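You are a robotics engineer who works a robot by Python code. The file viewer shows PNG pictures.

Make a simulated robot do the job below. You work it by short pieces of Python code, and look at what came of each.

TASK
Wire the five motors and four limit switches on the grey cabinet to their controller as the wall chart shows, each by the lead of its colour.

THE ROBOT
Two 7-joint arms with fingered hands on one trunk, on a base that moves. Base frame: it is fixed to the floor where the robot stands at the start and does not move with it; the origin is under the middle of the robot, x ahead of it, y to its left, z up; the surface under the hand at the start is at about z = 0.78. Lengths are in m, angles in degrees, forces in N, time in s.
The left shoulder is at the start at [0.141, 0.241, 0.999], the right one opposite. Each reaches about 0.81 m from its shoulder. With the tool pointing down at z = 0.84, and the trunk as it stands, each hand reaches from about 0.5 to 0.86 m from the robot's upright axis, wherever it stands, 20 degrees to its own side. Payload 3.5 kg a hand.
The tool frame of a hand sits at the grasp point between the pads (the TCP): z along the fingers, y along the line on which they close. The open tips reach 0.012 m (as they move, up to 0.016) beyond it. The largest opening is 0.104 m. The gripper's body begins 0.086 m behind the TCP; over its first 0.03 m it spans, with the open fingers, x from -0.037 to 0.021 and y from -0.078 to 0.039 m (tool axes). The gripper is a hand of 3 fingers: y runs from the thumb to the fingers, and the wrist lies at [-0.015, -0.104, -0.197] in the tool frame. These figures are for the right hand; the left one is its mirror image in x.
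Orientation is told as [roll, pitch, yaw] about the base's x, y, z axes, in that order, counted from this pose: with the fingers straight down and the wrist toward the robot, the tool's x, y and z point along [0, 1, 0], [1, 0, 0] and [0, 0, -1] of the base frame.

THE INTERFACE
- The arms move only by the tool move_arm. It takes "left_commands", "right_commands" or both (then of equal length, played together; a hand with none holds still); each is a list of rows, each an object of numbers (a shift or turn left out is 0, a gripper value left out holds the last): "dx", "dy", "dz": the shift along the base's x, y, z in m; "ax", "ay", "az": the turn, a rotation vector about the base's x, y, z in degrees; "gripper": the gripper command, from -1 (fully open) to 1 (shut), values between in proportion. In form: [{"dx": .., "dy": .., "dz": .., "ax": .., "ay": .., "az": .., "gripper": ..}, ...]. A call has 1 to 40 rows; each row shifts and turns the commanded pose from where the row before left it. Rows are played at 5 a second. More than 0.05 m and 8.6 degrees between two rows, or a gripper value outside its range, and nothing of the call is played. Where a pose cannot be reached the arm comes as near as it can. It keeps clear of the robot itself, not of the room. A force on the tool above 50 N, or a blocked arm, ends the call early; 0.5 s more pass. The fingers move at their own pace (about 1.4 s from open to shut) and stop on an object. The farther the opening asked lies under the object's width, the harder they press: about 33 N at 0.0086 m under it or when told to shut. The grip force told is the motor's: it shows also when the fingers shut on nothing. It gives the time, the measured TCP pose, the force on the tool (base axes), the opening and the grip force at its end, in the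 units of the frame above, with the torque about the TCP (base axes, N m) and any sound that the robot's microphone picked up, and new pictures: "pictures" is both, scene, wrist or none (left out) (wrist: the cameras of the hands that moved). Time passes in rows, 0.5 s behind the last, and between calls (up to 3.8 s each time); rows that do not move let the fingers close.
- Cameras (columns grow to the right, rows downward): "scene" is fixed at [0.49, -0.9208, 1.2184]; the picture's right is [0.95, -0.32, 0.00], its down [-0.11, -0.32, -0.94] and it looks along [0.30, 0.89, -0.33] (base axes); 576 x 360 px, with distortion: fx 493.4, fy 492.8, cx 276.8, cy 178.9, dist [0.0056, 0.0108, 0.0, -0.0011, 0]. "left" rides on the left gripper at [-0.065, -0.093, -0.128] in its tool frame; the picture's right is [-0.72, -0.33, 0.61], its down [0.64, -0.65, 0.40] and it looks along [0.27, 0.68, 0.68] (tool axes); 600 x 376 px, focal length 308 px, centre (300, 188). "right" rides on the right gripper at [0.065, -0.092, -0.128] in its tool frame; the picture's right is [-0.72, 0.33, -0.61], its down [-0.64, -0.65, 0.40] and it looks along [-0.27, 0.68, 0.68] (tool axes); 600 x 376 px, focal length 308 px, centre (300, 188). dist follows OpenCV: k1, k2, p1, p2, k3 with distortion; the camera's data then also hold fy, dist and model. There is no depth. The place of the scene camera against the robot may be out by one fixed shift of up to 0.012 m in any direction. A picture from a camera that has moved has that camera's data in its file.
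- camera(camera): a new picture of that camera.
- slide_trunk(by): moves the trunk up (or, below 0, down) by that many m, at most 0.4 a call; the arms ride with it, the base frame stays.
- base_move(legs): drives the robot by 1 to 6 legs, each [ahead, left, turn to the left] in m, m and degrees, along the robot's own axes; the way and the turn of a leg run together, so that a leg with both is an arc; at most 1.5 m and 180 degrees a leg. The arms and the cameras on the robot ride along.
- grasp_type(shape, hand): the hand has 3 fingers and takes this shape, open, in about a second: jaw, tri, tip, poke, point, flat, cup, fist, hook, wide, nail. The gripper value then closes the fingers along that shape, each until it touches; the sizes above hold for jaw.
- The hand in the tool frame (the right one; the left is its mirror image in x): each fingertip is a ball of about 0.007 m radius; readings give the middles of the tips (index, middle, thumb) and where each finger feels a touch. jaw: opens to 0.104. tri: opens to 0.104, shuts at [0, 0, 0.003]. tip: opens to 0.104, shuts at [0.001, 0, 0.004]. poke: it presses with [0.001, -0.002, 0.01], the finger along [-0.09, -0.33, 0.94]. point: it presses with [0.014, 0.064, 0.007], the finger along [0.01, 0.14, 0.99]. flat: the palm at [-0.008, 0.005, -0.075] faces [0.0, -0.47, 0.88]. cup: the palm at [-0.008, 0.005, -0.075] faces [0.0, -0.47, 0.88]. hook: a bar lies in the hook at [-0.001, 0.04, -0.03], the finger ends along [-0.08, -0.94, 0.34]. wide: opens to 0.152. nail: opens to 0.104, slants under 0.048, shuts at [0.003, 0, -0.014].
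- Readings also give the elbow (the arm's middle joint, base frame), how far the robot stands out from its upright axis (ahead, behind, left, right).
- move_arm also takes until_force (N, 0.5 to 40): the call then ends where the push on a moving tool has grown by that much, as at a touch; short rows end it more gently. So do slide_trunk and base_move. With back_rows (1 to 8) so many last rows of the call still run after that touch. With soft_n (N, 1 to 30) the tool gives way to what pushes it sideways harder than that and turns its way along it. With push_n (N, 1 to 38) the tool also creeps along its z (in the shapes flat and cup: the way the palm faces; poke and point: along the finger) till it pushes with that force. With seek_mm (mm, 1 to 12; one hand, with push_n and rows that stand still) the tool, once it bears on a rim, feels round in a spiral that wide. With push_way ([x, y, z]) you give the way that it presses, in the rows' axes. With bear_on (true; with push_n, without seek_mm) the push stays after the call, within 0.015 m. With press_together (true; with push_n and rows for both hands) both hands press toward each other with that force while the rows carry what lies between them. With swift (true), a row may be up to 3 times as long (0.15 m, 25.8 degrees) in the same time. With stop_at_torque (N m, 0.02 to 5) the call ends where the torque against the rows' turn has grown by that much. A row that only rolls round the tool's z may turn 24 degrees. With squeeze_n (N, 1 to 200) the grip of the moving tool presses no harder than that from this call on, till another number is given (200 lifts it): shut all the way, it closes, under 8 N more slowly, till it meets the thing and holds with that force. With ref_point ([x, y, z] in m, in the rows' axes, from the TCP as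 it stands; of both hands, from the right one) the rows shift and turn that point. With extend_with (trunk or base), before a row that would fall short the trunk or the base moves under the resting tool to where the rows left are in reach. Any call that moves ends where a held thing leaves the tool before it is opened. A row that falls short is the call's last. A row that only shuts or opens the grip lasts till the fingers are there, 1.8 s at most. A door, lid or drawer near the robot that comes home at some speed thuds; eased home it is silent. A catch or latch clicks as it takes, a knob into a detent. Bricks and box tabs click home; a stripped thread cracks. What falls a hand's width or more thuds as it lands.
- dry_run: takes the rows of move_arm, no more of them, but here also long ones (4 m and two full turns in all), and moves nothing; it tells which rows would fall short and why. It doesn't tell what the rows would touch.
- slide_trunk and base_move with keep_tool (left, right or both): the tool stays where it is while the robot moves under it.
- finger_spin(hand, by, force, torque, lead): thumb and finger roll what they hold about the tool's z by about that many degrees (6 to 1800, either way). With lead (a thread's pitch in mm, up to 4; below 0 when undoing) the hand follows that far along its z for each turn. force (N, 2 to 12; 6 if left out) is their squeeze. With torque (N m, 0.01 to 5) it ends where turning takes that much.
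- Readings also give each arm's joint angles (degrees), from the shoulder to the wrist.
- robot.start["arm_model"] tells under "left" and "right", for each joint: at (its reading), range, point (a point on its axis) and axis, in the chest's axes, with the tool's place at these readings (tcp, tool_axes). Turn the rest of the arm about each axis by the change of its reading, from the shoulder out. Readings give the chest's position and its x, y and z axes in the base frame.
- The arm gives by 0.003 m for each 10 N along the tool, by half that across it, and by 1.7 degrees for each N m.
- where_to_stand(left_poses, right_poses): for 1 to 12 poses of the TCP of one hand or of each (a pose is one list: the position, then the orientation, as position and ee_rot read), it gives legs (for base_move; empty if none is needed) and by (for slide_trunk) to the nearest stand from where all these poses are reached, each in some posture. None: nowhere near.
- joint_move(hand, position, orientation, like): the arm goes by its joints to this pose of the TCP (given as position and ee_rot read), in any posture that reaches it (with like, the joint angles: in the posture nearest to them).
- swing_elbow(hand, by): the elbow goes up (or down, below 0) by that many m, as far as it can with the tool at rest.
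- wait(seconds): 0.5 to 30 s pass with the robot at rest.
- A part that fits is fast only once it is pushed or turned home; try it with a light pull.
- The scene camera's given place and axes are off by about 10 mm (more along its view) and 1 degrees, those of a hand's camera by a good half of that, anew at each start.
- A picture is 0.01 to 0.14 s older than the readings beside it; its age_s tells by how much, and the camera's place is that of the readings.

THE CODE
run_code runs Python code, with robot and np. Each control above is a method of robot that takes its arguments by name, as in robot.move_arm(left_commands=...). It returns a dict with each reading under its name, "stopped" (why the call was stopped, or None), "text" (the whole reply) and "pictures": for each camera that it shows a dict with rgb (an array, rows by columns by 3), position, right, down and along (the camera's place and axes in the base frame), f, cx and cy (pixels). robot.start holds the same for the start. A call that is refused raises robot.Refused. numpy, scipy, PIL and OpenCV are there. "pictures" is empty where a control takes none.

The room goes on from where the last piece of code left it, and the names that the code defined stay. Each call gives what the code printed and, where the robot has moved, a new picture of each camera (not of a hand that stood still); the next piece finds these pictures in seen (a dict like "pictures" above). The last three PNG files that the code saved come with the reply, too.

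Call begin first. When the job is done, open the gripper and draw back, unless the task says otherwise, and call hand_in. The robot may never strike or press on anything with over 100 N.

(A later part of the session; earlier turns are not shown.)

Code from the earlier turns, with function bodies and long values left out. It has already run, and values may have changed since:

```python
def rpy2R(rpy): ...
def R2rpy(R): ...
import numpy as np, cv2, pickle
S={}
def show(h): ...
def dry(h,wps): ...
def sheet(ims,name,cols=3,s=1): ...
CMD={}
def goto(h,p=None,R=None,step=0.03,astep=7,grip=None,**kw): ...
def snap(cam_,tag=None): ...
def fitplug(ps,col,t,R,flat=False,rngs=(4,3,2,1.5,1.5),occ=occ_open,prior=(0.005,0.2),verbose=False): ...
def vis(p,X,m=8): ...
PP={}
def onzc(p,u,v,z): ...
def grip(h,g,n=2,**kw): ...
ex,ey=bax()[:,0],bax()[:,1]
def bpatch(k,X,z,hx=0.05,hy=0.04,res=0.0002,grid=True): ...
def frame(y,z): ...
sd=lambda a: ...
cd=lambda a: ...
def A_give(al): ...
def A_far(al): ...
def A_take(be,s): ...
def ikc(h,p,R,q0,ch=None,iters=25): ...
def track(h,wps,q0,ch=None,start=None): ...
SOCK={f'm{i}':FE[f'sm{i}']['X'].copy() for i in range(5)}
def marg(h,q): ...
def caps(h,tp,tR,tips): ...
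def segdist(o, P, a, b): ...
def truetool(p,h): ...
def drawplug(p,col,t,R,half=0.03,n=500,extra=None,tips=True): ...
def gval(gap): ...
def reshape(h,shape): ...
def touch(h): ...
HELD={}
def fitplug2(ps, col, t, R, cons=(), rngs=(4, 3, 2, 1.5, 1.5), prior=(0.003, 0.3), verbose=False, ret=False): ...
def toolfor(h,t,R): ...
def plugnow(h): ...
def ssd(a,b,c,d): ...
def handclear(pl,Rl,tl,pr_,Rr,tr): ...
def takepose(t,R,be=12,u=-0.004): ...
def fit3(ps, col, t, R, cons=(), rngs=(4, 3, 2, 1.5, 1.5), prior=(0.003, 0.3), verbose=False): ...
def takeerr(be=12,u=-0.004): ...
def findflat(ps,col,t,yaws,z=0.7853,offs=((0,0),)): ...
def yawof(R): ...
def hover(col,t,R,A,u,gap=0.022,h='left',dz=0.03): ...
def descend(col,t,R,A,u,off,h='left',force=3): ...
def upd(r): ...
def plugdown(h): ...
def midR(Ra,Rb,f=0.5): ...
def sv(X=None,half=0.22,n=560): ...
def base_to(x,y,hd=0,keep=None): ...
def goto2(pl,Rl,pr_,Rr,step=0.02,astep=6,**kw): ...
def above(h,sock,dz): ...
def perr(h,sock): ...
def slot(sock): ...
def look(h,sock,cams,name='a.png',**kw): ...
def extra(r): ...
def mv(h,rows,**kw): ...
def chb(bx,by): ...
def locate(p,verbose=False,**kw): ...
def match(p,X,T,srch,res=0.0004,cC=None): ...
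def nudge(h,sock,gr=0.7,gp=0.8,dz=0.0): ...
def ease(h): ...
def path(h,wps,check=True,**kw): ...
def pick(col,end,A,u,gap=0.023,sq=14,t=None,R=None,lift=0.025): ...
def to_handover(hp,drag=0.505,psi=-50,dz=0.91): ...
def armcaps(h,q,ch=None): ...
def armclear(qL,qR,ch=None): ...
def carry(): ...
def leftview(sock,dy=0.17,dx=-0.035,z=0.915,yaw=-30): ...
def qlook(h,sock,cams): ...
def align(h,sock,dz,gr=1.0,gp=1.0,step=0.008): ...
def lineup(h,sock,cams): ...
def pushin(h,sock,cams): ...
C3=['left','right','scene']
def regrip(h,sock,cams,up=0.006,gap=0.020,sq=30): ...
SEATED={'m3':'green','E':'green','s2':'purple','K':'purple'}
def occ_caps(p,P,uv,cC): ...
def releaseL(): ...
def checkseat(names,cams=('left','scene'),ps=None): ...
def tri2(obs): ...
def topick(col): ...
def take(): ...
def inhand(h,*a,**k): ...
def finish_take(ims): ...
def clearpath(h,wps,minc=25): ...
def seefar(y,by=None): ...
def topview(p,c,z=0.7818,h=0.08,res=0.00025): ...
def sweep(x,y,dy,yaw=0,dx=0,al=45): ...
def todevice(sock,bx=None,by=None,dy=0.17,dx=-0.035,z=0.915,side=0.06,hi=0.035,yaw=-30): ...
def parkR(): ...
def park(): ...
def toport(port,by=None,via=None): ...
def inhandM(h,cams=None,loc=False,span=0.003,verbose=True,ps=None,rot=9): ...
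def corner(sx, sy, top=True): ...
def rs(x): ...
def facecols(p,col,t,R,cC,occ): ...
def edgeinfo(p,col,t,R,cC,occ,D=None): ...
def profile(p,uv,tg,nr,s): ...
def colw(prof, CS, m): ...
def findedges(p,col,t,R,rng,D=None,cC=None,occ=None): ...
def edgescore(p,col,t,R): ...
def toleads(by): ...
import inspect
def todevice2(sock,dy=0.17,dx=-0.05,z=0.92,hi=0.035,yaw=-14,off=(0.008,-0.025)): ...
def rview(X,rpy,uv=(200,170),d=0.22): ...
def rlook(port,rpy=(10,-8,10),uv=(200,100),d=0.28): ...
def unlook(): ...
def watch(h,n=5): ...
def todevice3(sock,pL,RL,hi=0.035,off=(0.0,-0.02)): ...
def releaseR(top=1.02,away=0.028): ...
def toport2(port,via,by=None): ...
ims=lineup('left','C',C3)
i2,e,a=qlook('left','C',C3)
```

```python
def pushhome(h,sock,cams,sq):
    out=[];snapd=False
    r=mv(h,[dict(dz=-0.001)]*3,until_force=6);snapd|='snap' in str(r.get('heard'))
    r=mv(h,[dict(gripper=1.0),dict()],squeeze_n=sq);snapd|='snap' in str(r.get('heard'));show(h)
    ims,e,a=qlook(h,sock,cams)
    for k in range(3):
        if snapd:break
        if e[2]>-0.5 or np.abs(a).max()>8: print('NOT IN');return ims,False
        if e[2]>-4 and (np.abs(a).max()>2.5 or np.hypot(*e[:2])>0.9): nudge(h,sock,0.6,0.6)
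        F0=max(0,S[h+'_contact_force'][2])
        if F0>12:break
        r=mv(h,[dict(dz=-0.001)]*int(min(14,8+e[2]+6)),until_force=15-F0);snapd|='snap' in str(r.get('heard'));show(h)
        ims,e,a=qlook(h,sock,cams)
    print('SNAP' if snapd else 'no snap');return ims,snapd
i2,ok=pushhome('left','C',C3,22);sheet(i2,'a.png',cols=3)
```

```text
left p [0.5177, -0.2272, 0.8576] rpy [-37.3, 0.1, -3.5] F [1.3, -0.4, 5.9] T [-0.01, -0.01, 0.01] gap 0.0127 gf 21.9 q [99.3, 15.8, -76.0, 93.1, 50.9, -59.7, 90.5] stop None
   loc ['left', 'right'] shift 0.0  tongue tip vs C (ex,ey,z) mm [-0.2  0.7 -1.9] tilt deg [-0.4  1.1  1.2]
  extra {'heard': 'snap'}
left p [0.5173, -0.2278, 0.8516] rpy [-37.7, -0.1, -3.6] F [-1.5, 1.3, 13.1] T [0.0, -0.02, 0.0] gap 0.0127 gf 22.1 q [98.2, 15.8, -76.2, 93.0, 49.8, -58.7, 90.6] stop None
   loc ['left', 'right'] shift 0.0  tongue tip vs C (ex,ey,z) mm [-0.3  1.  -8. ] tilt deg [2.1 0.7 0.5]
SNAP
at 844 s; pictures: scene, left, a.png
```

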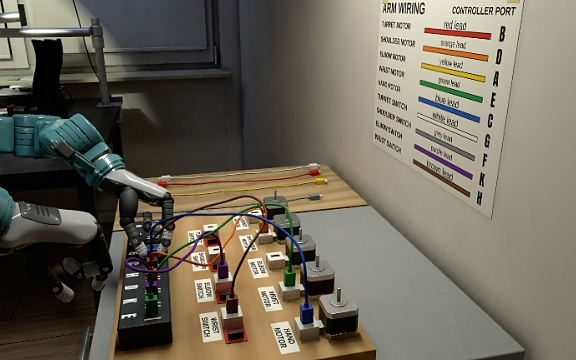

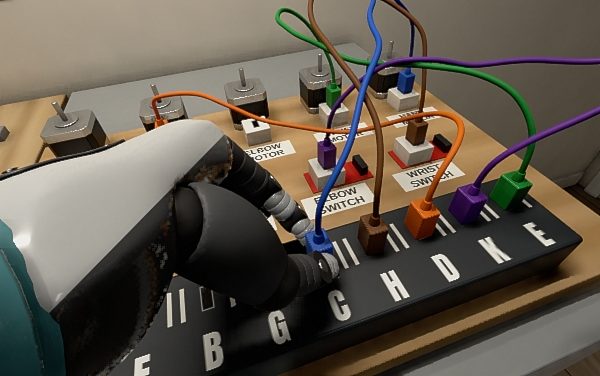

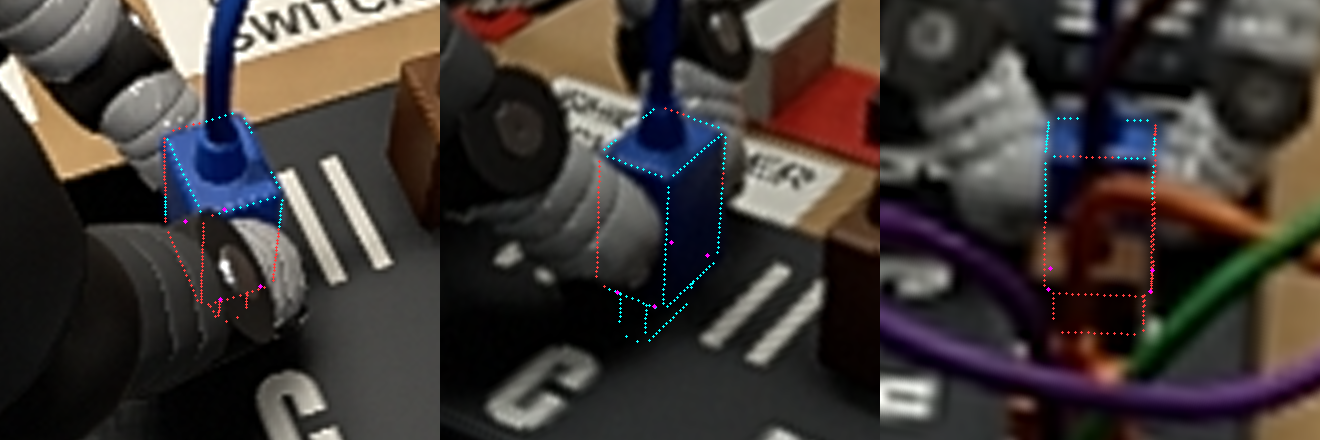

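```python
SEATED['C']='blue';releaseL()
ims=checkseat(['C','m4'],cams=('left','right','scene'));sheet(ims,'b.png',cols=5)
unlook();toleads(0.16)
def overnear(col):
    t,R=PP[col,'n'];p_=CMD['left'][0]
    path('left',[(np.array([0.54,(p_[1]+t[1])/2,0.93]),rpy2R([0,0,-50])),(t+[0,0,0.07],R@A_give(38))])
    upd(robot.wait(seconds=0.5));show('left');print(S['left_elbow']);p=snap('left')
    t2,R2=fitplug([p],col,t,R,flat=True,occ=occ_caps,prior=(0.01,0.2),verbose=True);print(t2,yawof(R2),t,yawof(R))
    sheet([topview(p,t2),drawplug(p,col,t2,R2,0.04)],'a.png',cols=2);return t2,R2
t2,R2=overnear('white')
```

```text
left p [0.5178, -0.2276, 0.8519] rpy [-37.3, 0.3, -3.5] F [1.6, -1.1, 1.4] T [-0.05, -0.01, 0.0] gap 0.0125 gf 22.0 q [98.5, 15.6, -75.9, 93.0, 50.3, -59.7, 90.5] stop None
left p [0.5113, -0.1597, 0.8912] rpy [-37.4, 0.3, -3.5] F [-0.1, -0.6, -1.0] T [0.02, 0.01, 0.0] gap 0.0263 gf 0.0 q [101.2, 27.3, -72.2, 101.9, 58.6, -62.0, 86.3] stop None
C blue offset mm [-0.1  0.3 -0.2] tilt [-1.5 -0.2 -0.5] inl 198
m4 blue offset mm [-0.3  0.1  0.3] tilt [ 0.4 -2.  -0.1] inl 167
right p [0.2864, -0.6007, 1.0516] rpy [0.0, -20.3, 0.4] F [-0.1, -0.3, -0.4] T [0.0, 0.0, 0.04] gap 0.0192 gf 0.0 q [147.9, 107.1, -69.2, 120.8, 96.8, -89.0, 14.1] stop None
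base [-0.0087, 0.1657, -0.6] None
left p [0.623, 0.2278, 0.942] rpy [-37.3, 0.3, -3.5] F [-1.3, 0.2, -0.1] T [0.0, 0.01, -0.01] gap 0.0263 gf 0.0 q [104.3, 41.5, -65.9, 103.6, 74.0, -63.3, 72.5] stop None
right p [0.3903, -0.3155, 1.0513] rpy [-0.2, -20.3, 0.4] F [-0.4, 0.2, -0.1] T [0.0, 0.03, 0.01] gap 0.0192 gf 0.1 q [147.6, 107.3, -69.7, 121.2, 96.5, -88.5, 14.2] stop None
left p [0.5863, 0.2951, 0.8554] rpy [38.2, 0.0, -94.6] F [0.6, -0.1, -0.3] T [0.01, 0.01, -0.02] gap 0.0263 gf 0.2 q [95.5, 54.9, -69.0, 117.6, 80.7, -51.3, -44.7] stop None
[0.3283, 0.6321, 0.9632]
white n [119] med 0.43
[0.5841 0.2933 0.7853] 175.5 [0.5849 0.2945 0.7853] 175.2
at 864 s; pictures: scene, right, left, b.png, a.png
```

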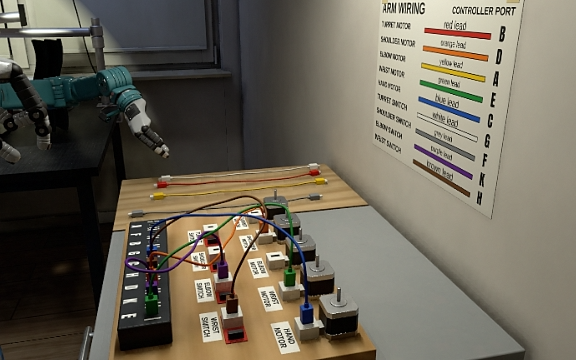

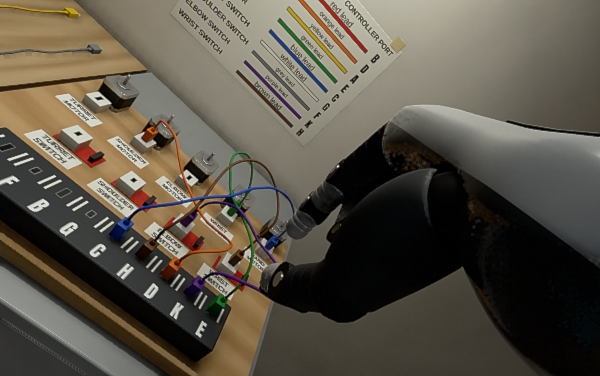

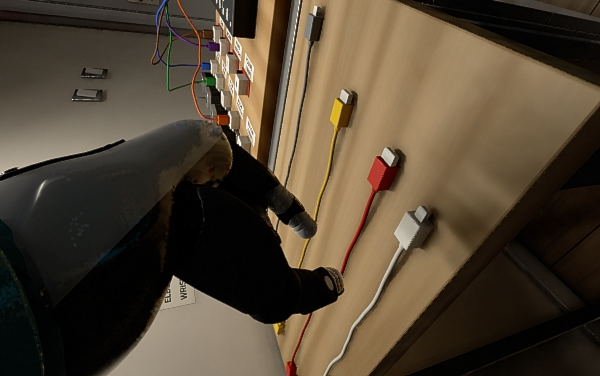

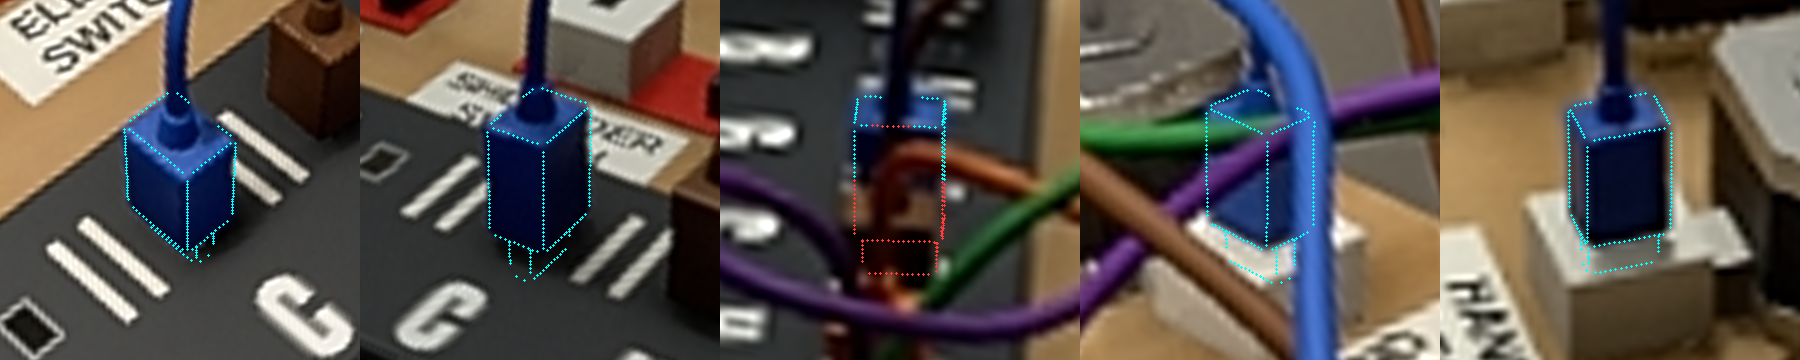

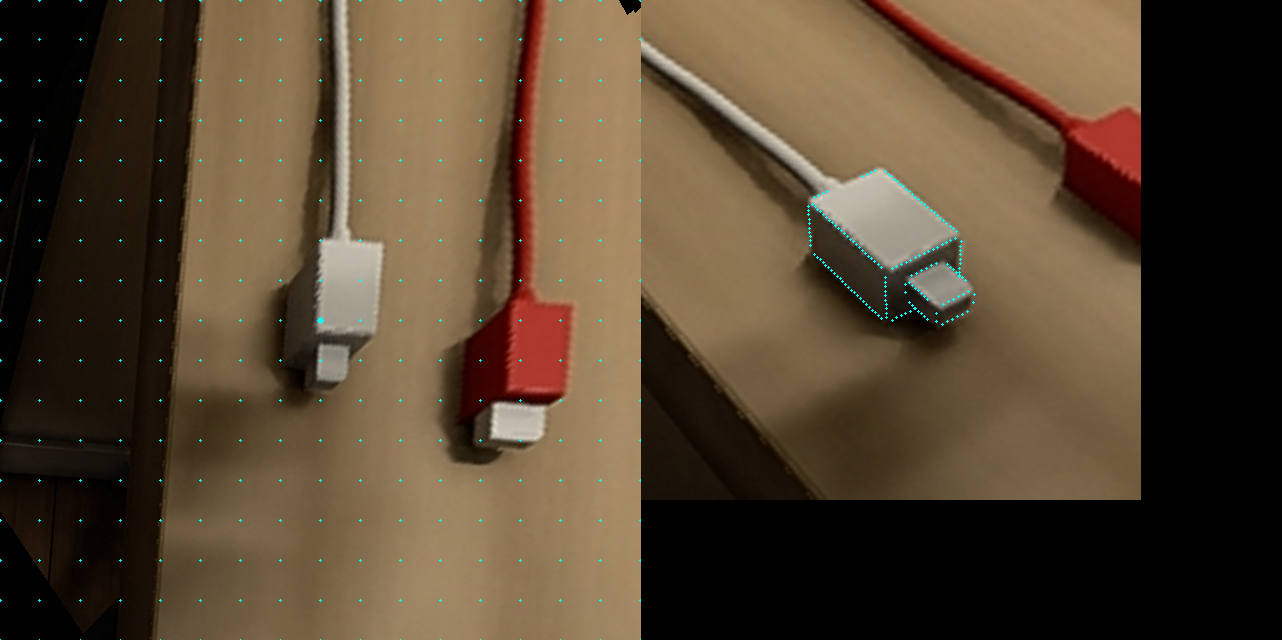

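```python
ps=snap('scene');im=ps['rgb'][:220,:260].astype(float);im=(255*(im/255)**0.55).astype(np.uint8)
from PIL import Image
Image.fromarray(cv2.resize(im,None,fx=4,fy=4,interpolation=cv2.INTER_CUBIC)).save('a.png')
RL=R2@A_give(38);print(dry('left',[(t2+[0,0,0.003],RL)]));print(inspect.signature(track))
```

```text
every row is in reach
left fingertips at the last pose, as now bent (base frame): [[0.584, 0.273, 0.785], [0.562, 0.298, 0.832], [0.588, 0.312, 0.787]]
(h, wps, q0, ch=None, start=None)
at 864 s; pictures: scene, a.png
```

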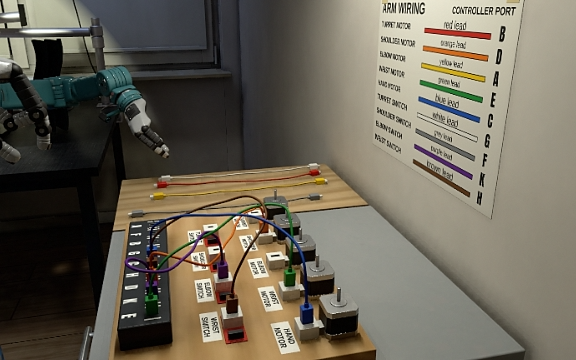

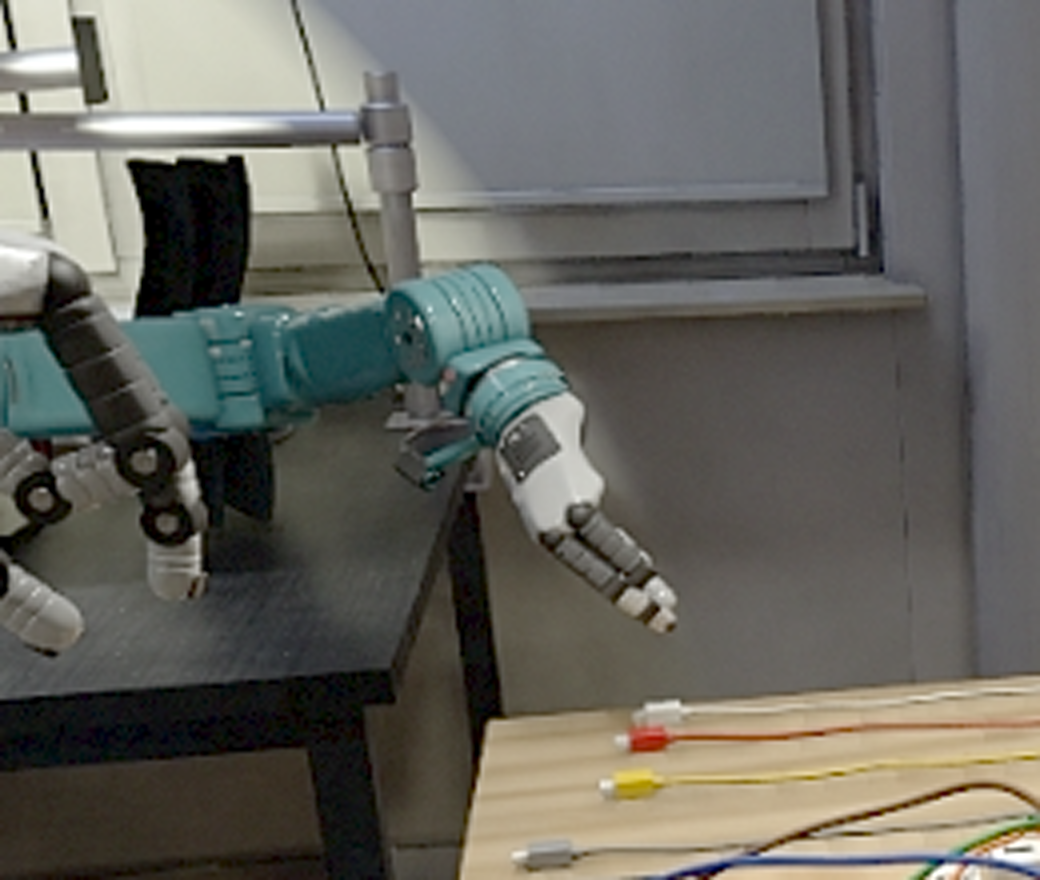

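```python
ims=pick('white','n',A_give(38),0.003,gap=0.022,t=t2,R=R2);sheet(ims,'a.png',cols=3);print(S['left_elbow'])
```

```text
white n [115] med 0.56
flat-prev [-0.2  0.3  0. ] yaw 175.5 free-flat [-0.5  0.6  0.5] true-cmd [ 2.3  0.8 -0.5]
left p [0.5798, 0.2921, 0.7904] rpy [38.2, 0.0, -94.6] F [-0.7, -0.3, 1.0] T [0.0, -0.01, 0.01] gap 0.0224 gf 0.1 q [88.6, 55.8, -73.6, 118.9, 72.0, -43.9, -43.5] stop None
[None, None, [-0.0037, -0.0232, 0.0124]]
tips z [np.float64(0.7876), np.float64(0.7884)]
left p [0.58, 0.2923, 0.7904] rpy [38.2, 0.0, -94.6] F [-0.9, 0.0, 0.4] T [-0.01, 0.0, 0.01] gap 0.0124 gf 6.0 q [88.6, 55.9, -73.6, 118.8, 72.1, -43.8, -43.5] stop None
left p [0.5775, 0.2927, 0.8159] rpy [38.1, 0.2, -94.6] F [1.4, -0.5, 0.1] T [-0.01, 0.0, -0.01] gap 0.0117 gf 6.1 q [91.2, 55.8, -71.9, 119.5, 74.8, -46.8, -43.0] stop None
[[-0.0009, 0.0072, 0.0035], None, [-0.0001, -0.0079, 0.0029]]
white n [76] med 0.24 inl 69 shift [[0.0, -0.0, -0.0]]
  in-hand change mm [-1.6 -1.3 -2.9] deg(plug axes) [-0.9 -0.4  0.9] tips in plug [ 0.2 12.1  1.5] [ -0.8 -12.5   1.7]
[0.3248, 0.6379, 0.9488]
at 872 s; pictures: scene, left, a.png
```

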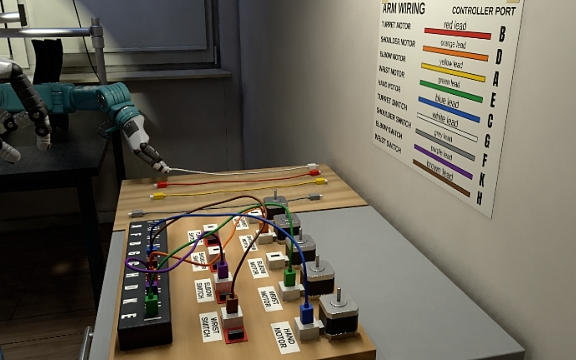

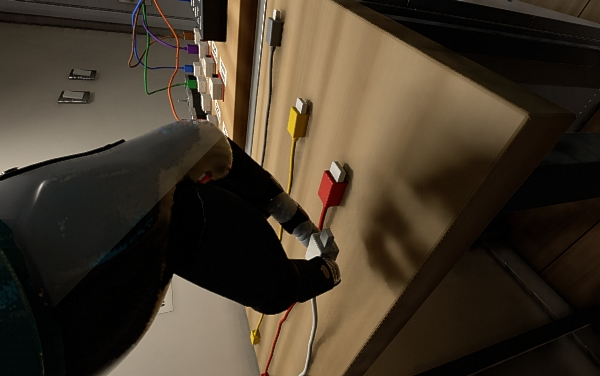

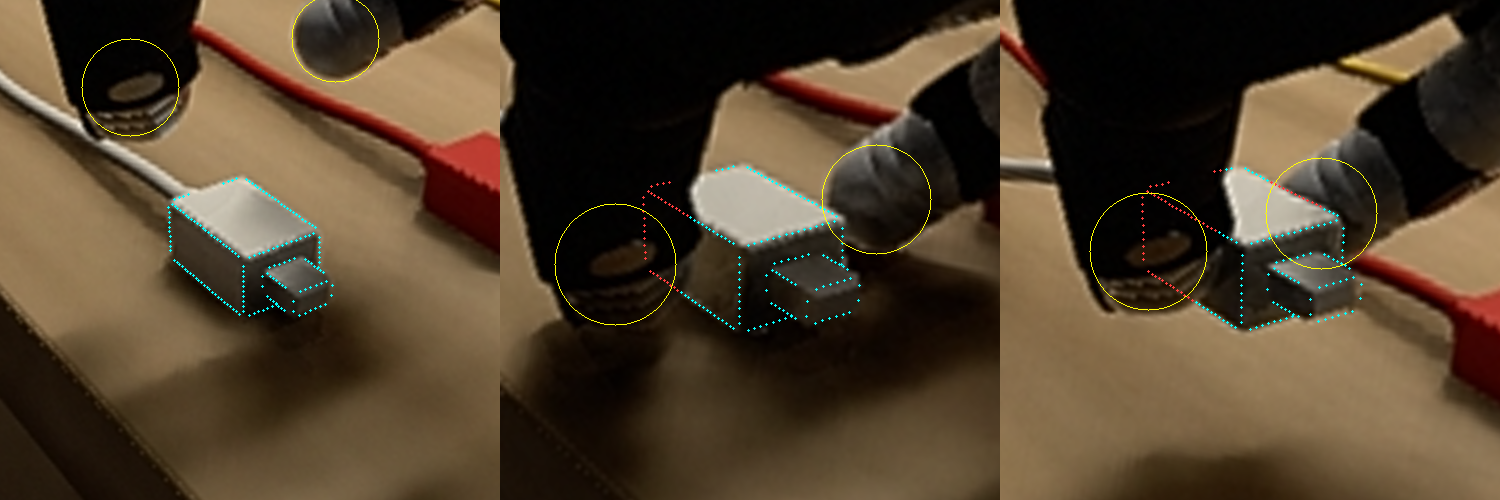

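```python
ims=to_handover([0.525,0.26,0.93],drag=0.51,dz=0.92)
sheet(ims+[sv(np.array([0.7,0.2,0.85]),0.3,600)],'a.png',cols=3)
```

```text
left p [0.5226, 0.2599, 0.934] rpy [38.4, -0.9, -141.0] F [0.2, -0.1, -0.3] T [0.03, 0.01, 0.0] gap 0.0116 gf 6.5 q [100.1, 45.8, -58.2, 101.8, 124.7, -77.7, -95.0] stop None
right p [0.5236, 0.1954, 0.9315] rpy [-65.0, 89.7, -127.0] F [0.4, 0.4, -0.6] T [0.03, 0.04, -0.02] gap 0.026 gf 0.1 q [108.4, 26.1, -80.7, 79.9, 135.5, -75.9, 112.5] stop None
elbow [0.4117, -0.1869, 1.0005]
white n [71, 64] med 0.34 inl 103 shift [[0.1, -0.4, -0.2], [-0.2, 0.5, 0.3]]
  in-hand change mm [0.5 0.7 1.8] deg(plug axes) [-0.6 -5.9  0. ] tips in plug [ 1.8 12.5  2.2] [  1.  -13.9   2.8]
at 885 s; pictures: scene, right, left, b.png, a.png
```

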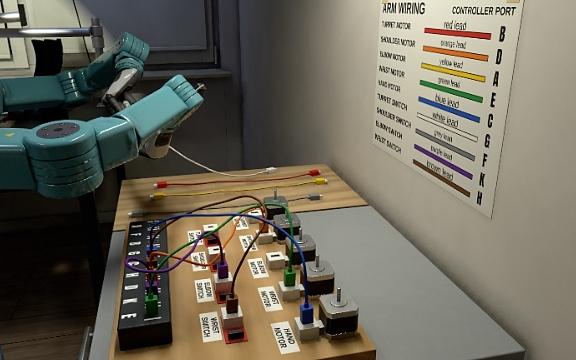

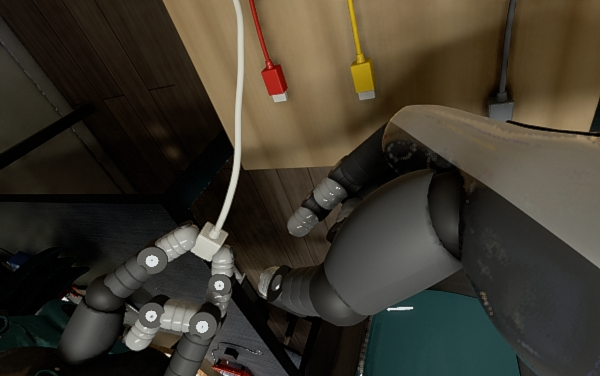

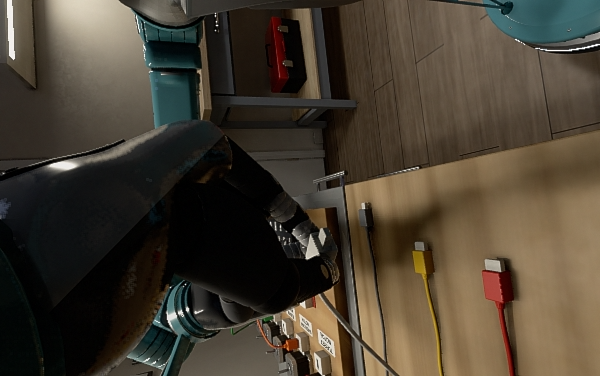

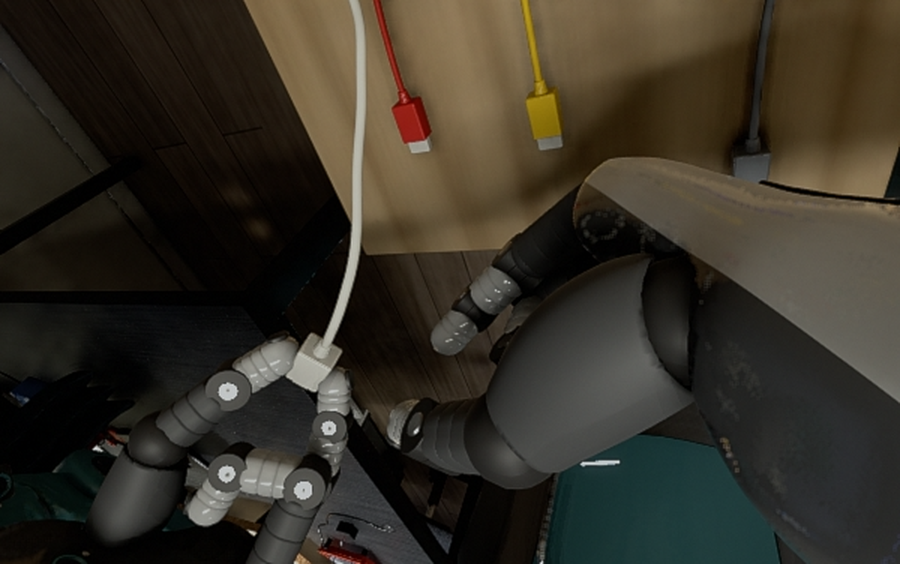

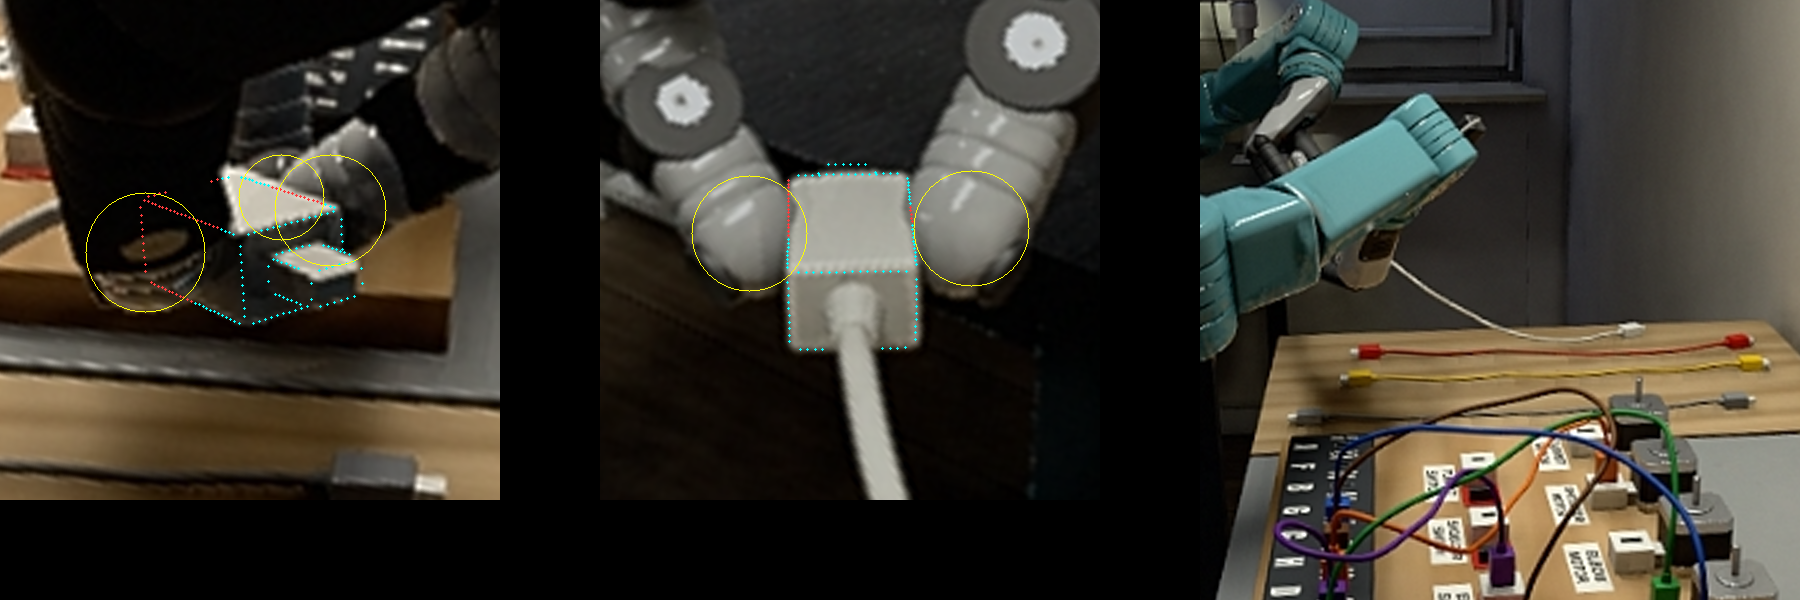

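```python
takeerr.__defaults__=(12,-0.005)
def finish_take(ims):
    H=HELD['left'];t,R=H['last'][:2];p=H['ps'][1];tt,tR=truetool(p,'right');tt=tt+H['D'][1]
    mv('right',[dict(gripper=1.0),dict(),dict()],squeeze_n=10);show('right');tc=touch('right');print(tc,S['right_fingertips'])
    d=np.linalg.norm(np.subtract(S['right_fingertips'][0],S['right_fingertips'][2]))
    if not(tc and tc[0] and tc[2] and 0.018<d<0.026): sheet(ims,'a.png',cols=2);raise RuntimeError('grip %f'%d)
    if abs(S['right_fingertips'][0][0]-S['right_fingertips'][2][0])>0.0055: sheet(ims,'a.png',cols=2);raise RuntimeError('skew')
    m0=(np.array(S['right_fingertips'][0])+np.array(S['right_fingertips'][2]))/2
    HELD['right']=dict(col=H['col'],t=tR.T@(t-tt),R=tR.T@R,ax=2)
    mv('left',[dict(gripper=gval(0.026)),dict()]);HELD.pop('left')
    pL,RL=CMD['left'];goto('left',pL-RL[:,2]*0.03,step=0.008);goto('left',pL-RL[:,2]*0.04+[0,0.01,0.02],step=0.01);upd(robot.wait(seconds=0.5));show('right');print(S['right_fingertips'])
    m=(np.array(S['right_fingertips'][0])+np.array(S['right_fingertips'][2]))/2;HELD['right']['t']+=0.8*(m-m0);HELD['right']['mid']=m
    return ims+inhandM('right',['left','right'])
ims=take();sheet(ims,'a.png',cols=2)
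```

```text
right tips in plug [-46.   39.2 -11.1] [-41.1  38.5  28.7]
white n [72, 57] med 0.26 inl 99 shift [[0.6, 0.1, -0.1], [-0.7, -0.1, 0.1]]
  in-hand change mm [-0.6 -0.1 -0.9] deg(plug axes) [1.8 1.1 0.2] tips in plug [ 0.8 12.6  1.5] [  1.2 -12.7   1.8]
  right tips in plug [-24.1   8.1 -23.2] [-24.1   9.4  16.9]
white n [75, 47] med 0.28 inl 98 shift [[0.4, -0.0, -0.3], [-0.6, 0.0, 0.3]]
  in-hand change mm [ 0.5 -0.4  0.2] deg(plug axes) [-1.   1.7  1.3] tips in plug [ 1.5 13.   1.6] [  0.3 -12.9   2.3]
  right tips in plug [ -4.3   0.2 -21.6] [-5.3 -0.  18.5]
err [ 0.5778 -0.4467  1.0507]
right p [0.5292, 0.2523, 0.9264] rpy [-164.0, 84.3, 134.4] F [-0.5, -0.4, -1.1] T [-0.06, -0.01, 0.03] gap 0.0063 gf 10.0 q [105.2, 16.6, -80.5, 71.0, 137.8, -73.8, 110.2] stop None
[[0.0013, 0.005, 0.0042], None, [0.0005, -0.0084, 0.0028]] [[0.0009, 0.0086, 0.0045], [-0.008, -0.0027, -0.0555], [0.0007, -0.0126, 0.0025]]
right p [0.5292, 0.2523, 0.9264] rpy [-164.0, 84.3, 134.4] F [-0.3, 0.3, -0.2] T [0.0, -0.03, 0.02] gap 0.0063 gf 10.2 q [105.2, 16.6, -80.4, 71.0, 137.8, -73.8, 110.2] stop None
[[0.0009, 0.0086, 0.0045], [-0.0082, -0.0023, -0.0595], [0.0007, -0.0126, 0.0025]]
multi [9.0, 9.0, 8.9, 8.9, 8.9, 8.9, 8.8, 7.6, 6.6, 6.6, 6.1, 5.3, 4.4] moved [-0.  -0.6 -0.7] [-3.3 -2.8 -0.2]
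white n [77, 47] med 0.25 inl 110 shift [[0.4, 0.0, 0.1], [-0.3, -0.0, -0.0]]
  in-hand change mm [ 0.   0.1 -0.1] deg(plug axes) [-2.2 -0.5  0.2] tips in plug [ -2.8  -0.3 -10.2] [-4.4 -1.7 11. ]
at 895 s; pictures: scene, right, left, a.png
```

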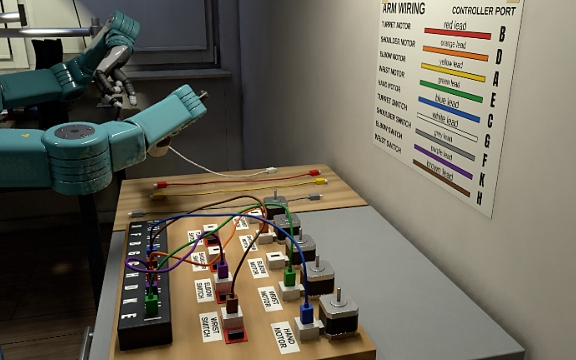

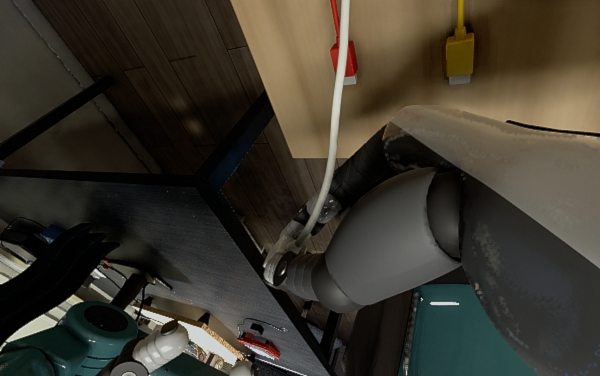

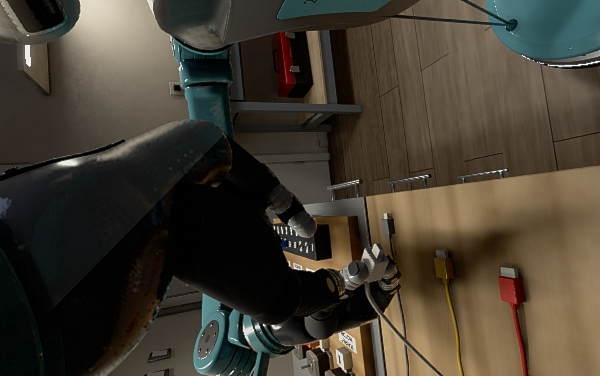

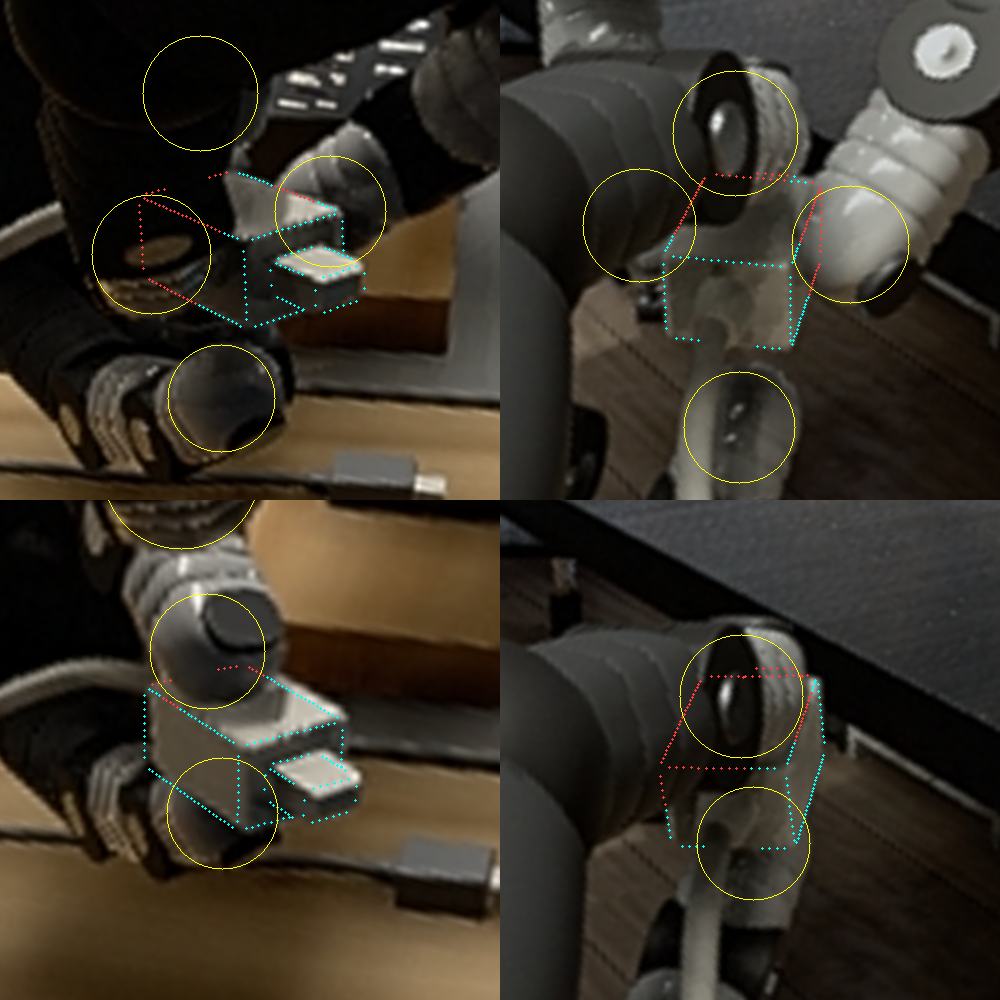

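```python
p=seefar(0.255,by=0.15);print(S['left_elbow'],S['right_fingertips'])
```

```text
arm clearance (53, 0, 3)
base [0.0721, 0.1499, -0.6] None
  arm clearance (78, 9, 14)
left p [0.7577, 0.2851, 0.8664] rpy [44.7, -0.3, -89.9] F [-0.3, -0.9, 1.0] T [0.02, -0.03, -0.01] gap 0.0262 gf 0.0 q [96.4, 46.6, -68.9, 100.4, 77.5, -47.4, -52.0] stop None
right p [0.5289, 0.2522, 0.9262] rpy [-164.0, 84.3, 134.4] F [-0.1, 1.2, -0.2] T [-0.02, -0.01, -0.01] gap 0.0081 gf 10.1 q [105.3, 23.0, -82.4, 94.6, 134.4, -60.0, 121.8] stop None
[0.4428, 0.5892, 0.9612] [[0.0008, 0.0098, 0.0037], [-0.0082, -0.0023, -0.0595], [-0.0005, -0.0124, 0.0014]]
at 903 s; pictures: scene, left, b.png
```

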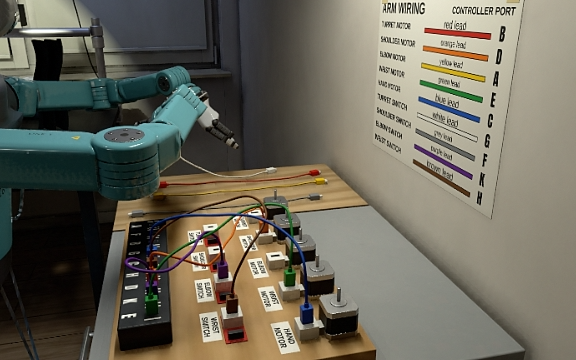

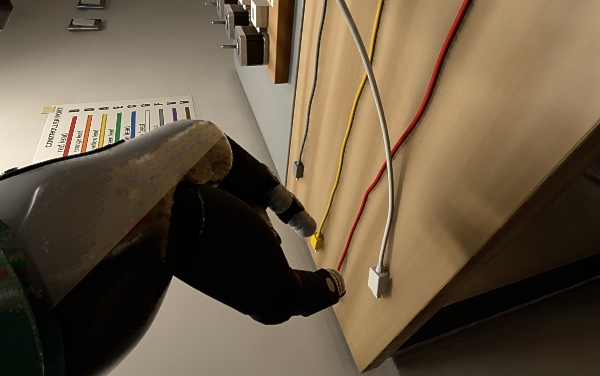

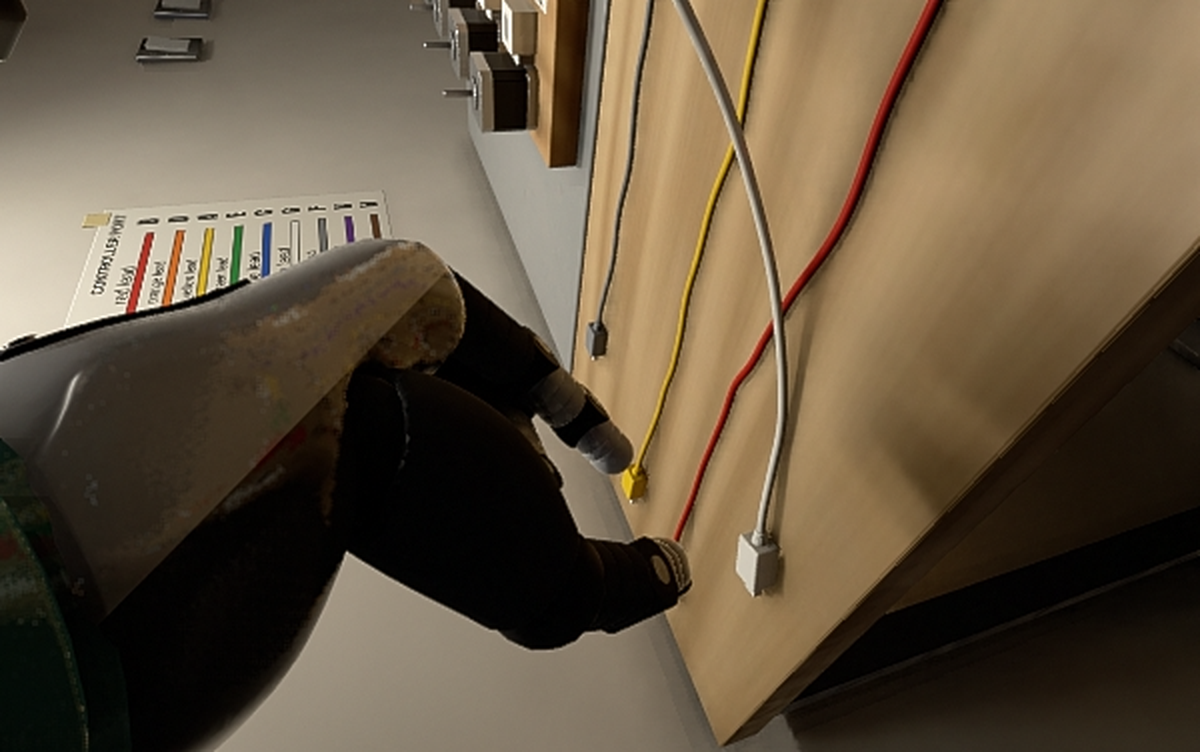

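```python
t,R=findflat([p],'white',onzc(p,379,282,0.7865),(-10,5,20))
path('left',[(t+[-0.03,0,0.06],R@A_far(50))])
ims=pick('white','f',A_far(50),-0.005,gap=0.022,sq=15,t=t,R=R)
sheet(ims,'a.png',cols=3);show('right');print(S['left_fingertips'])
```

```text
scores [np.float64(13.2), np.float64(13.2), np.float64(9.0)] [0.8559 0.2659 0.7853] 17.2
white n [91] med 0.34
flat-prev [1.8 0.4 0. ] yaw 15.9 free-flat [-0.3  0.1  0.1] true-cmd [-0.  -1.8 -0.3]
left p [0.8485, 0.2641, 0.791] rpy [49.9, -0.3, -74.0] F [0.4, -0.3, 0.3] T [0.02, -0.02, 0.04] gap 0.0218 gf 0.0 q [89.9, 30.3, -72.4, 80.7, 45.7, -39.4, -32.0] stop None
[None, None, [-0.0035, -0.0221, 0.0119]]
tips z [np.float64(0.7884), np.float64(0.7896)]
left p [0.8484, 0.2641, 0.791] rpy [49.9, -0.3, -73.9] F [-1.0, 0.2, 0.7] T [-0.01, -0.01, -0.01] gap 0.0114 gf 7.0 q [89.9, 30.3, -72.4, 80.7, 45.7, -39.4, -32.0] stop None
left p [0.849, 0.2638, 0.8143] rpy [49.9, -0.3, -74.0] F [-0.1, 1.2, -0.2] T [0.01, 0.02, -0.03] gap 0.011 gf 7.1 q [92.2, 30.8, -71.6, 82.0, 47.8, -42.0, -32.6] stop None
[[0.0002, 0.0076, 0.0037], None, [-0.0005, -0.0072, 0.0028]]
white n [30] med 0.34 inl 21 shift [[0.0, -0.0, -0.0]]
  in-hand change mm [ 1.5 -0.6 -1.6] deg(plug axes) [12.  -3.4  2.6] tips in plug [ -5.  -12.8   4.4] [-5.  13.  -0.2]
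right p [0.5291, 0.2512, 0.9264] rpy [-164.1, 84.3, 134.4] F [-0.2, -0.3, 0.7] T [0.01, -0.01, -0.02] gap 0.0065 gf 9.7 q [105.3, 23.0, -82.4, 94.6, 134.4, -60.0, 121.8] stop None
[[0.0001, 0.0127, 0.0039], [0.0081, -0.0028, -0.0576], [0.0002, -0.0135, 0.0025]]
at 913 s; pictures: scene, left, a.png
```

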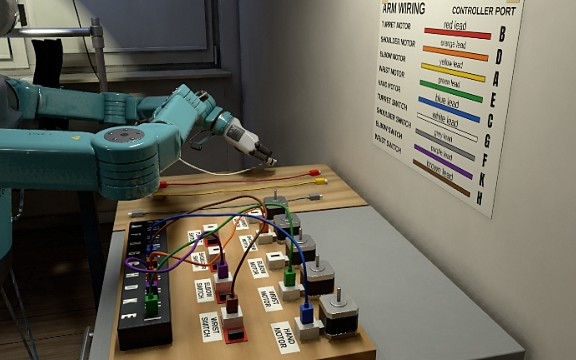

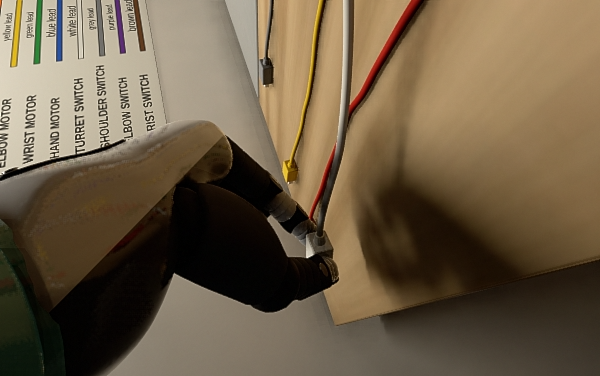

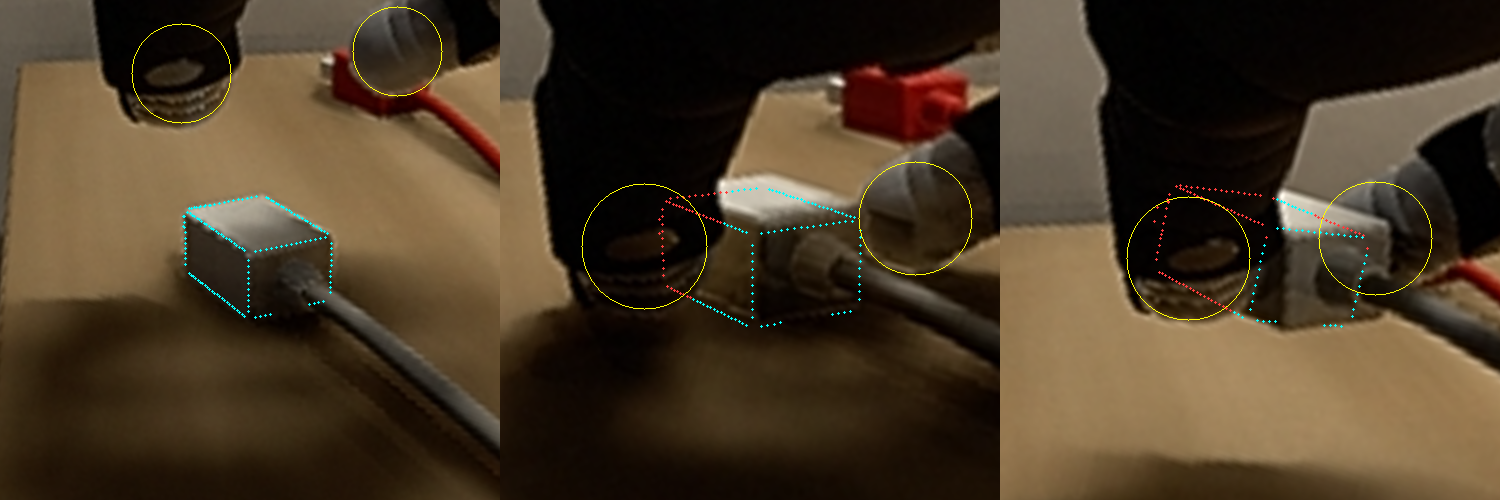

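```python
HELD['left']['R']=A_far(50).T.copy();print(HELD['left']['t'])
i0=carry()
upd(robot.swing_elbow(hand='right',by=0.12))
ims=inhandM('right',['left','right'],loc=True);inhandM('left',['left','right'],loc=True);ims+=inhandM('left',['left','right'],loc=True)
sheet(ims,'a.png',cols=2);sheet(i0,'b.png',cols=3)
show('left');show('right');print(S['left_fingertips'],S['right_fingertips'])
```

```text
[ 0.0021 -0.0009  0.0082]
(62, 9, 9)
(155, 2, 2)
(172, 9, 8)
(129, 1, 8)
left p [0.6335, 0.3026, 0.9508] rpy [-40.1, -0.2, -29.5] F [-0.5, 0.1, -0.2] T [-0.03, -0.02, 0.0] gap 0.0113 gf 7.2 q [91.3, 53.7, -47.5, 100.7, 106.7, -71.3, 28.4] stop None
right p [0.631, 0.1202, 0.9597] rpy [13.2, -1.0, 80.0] F [0.3, 0.0, -0.5] T [0.02, 0.0, -0.01] gap 0.0065 gf 10.5 q [110.7, 20.6, -62.5, 75.3, 109.9, -86.5, -17.2] stop None
multi [10.5, 10.5, 10.4, 10.4, 10.4, 10.3, 10.3, 10.3, 9.8, 9.8, 9.5, 8.9, 5.5] moved [-0.2  0.3  0.3] [-0.6 -4.5  0.3]
white n [49, 46] med 0.29 inl 83 shift [[-0.0, -0.0, 0.0], [0.3, 0.1, -0.0]]
  in-hand change mm [-0.1 -0.1  0.2] deg(plug axes) [-1.1 -1.3  0.2] tips in plug [ -5.4  -0.  -10. ] [-3.1 -1.2 11.1]
multi [11.6, 11.4, 11.3, 10.5, 10.5, 10.5, 10.4, 10.4, 10.3, 9.1, 8.9, 8.1, 7.4] moved [-1.   1.7 -1.6] [ 2.4 -0.8  0.1]
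white n [39, 91] med 0.21 inl 117 shift [[-0.0, -0.0, -0.0], [0.3, 0.1, 0.3]]
  in-hand change mm [-0.2  0.1 -0.1] deg(plug axes) [-0.7  1.  -0.4] tips in plug [ -3.  -11.5   0.6] [-2.7 13.5  2. ]
multi [11.5, 11.5, 11.3, 11.2, 11.2, 11.2, 11.2, 11.1, 10.9, 10.6, 10.3, 9.9, 9.0] moved [ 0.2 -0.1  0.1] [ 0.6 -0.9  0.3]
white n [40, 89] med 0.21 inl 118 shift [[-0.0, -0.0, -0.0], [0.3, 0.1, 0.3]]
  in-hand change mm [-0.3  0.1 -0.2] deg(plug axes) [-1.1  1.2 -0.5] tips in plug [ -2.9 -11.5   0.5] [-2.7 13.5  2.1]
left p [0.6334, 0.3021, 0.9508] rpy [-40.1, -0.2, -29.5] F [-0.4, -0.7, -0.8] T [-0.02, -0.02, -0.02] gap 0.0119 gf 7.2 q [91.8, 53.9, -47.7, 100.8, 106.9, -71.3, 28.7] stop None
right p [0.6316, 0.1204, 0.9573] rpy [13.2, -0.9, 80.0] F [-0.1, -0.4, 0.4] T [-0.01, -0.02, 0.05] gap 0.0065 gf 9.9 q [139.5, 22.1, -110.9, 75.5, 151.2, -64.5, -36.1] stop None
[[-0.0008, 0.0124, 0.004], [0.0081, -0.0034, -0.0588], [0.0011, -0.0126, 0.003]] [[0.0011, 0.0091, 0.0035], [-0.0082, -0.0023, -0.0595], [-0.0003, -0.0121, 0.003]]
at 929 s; pictures: scene, right, left, a.png, b.png
```

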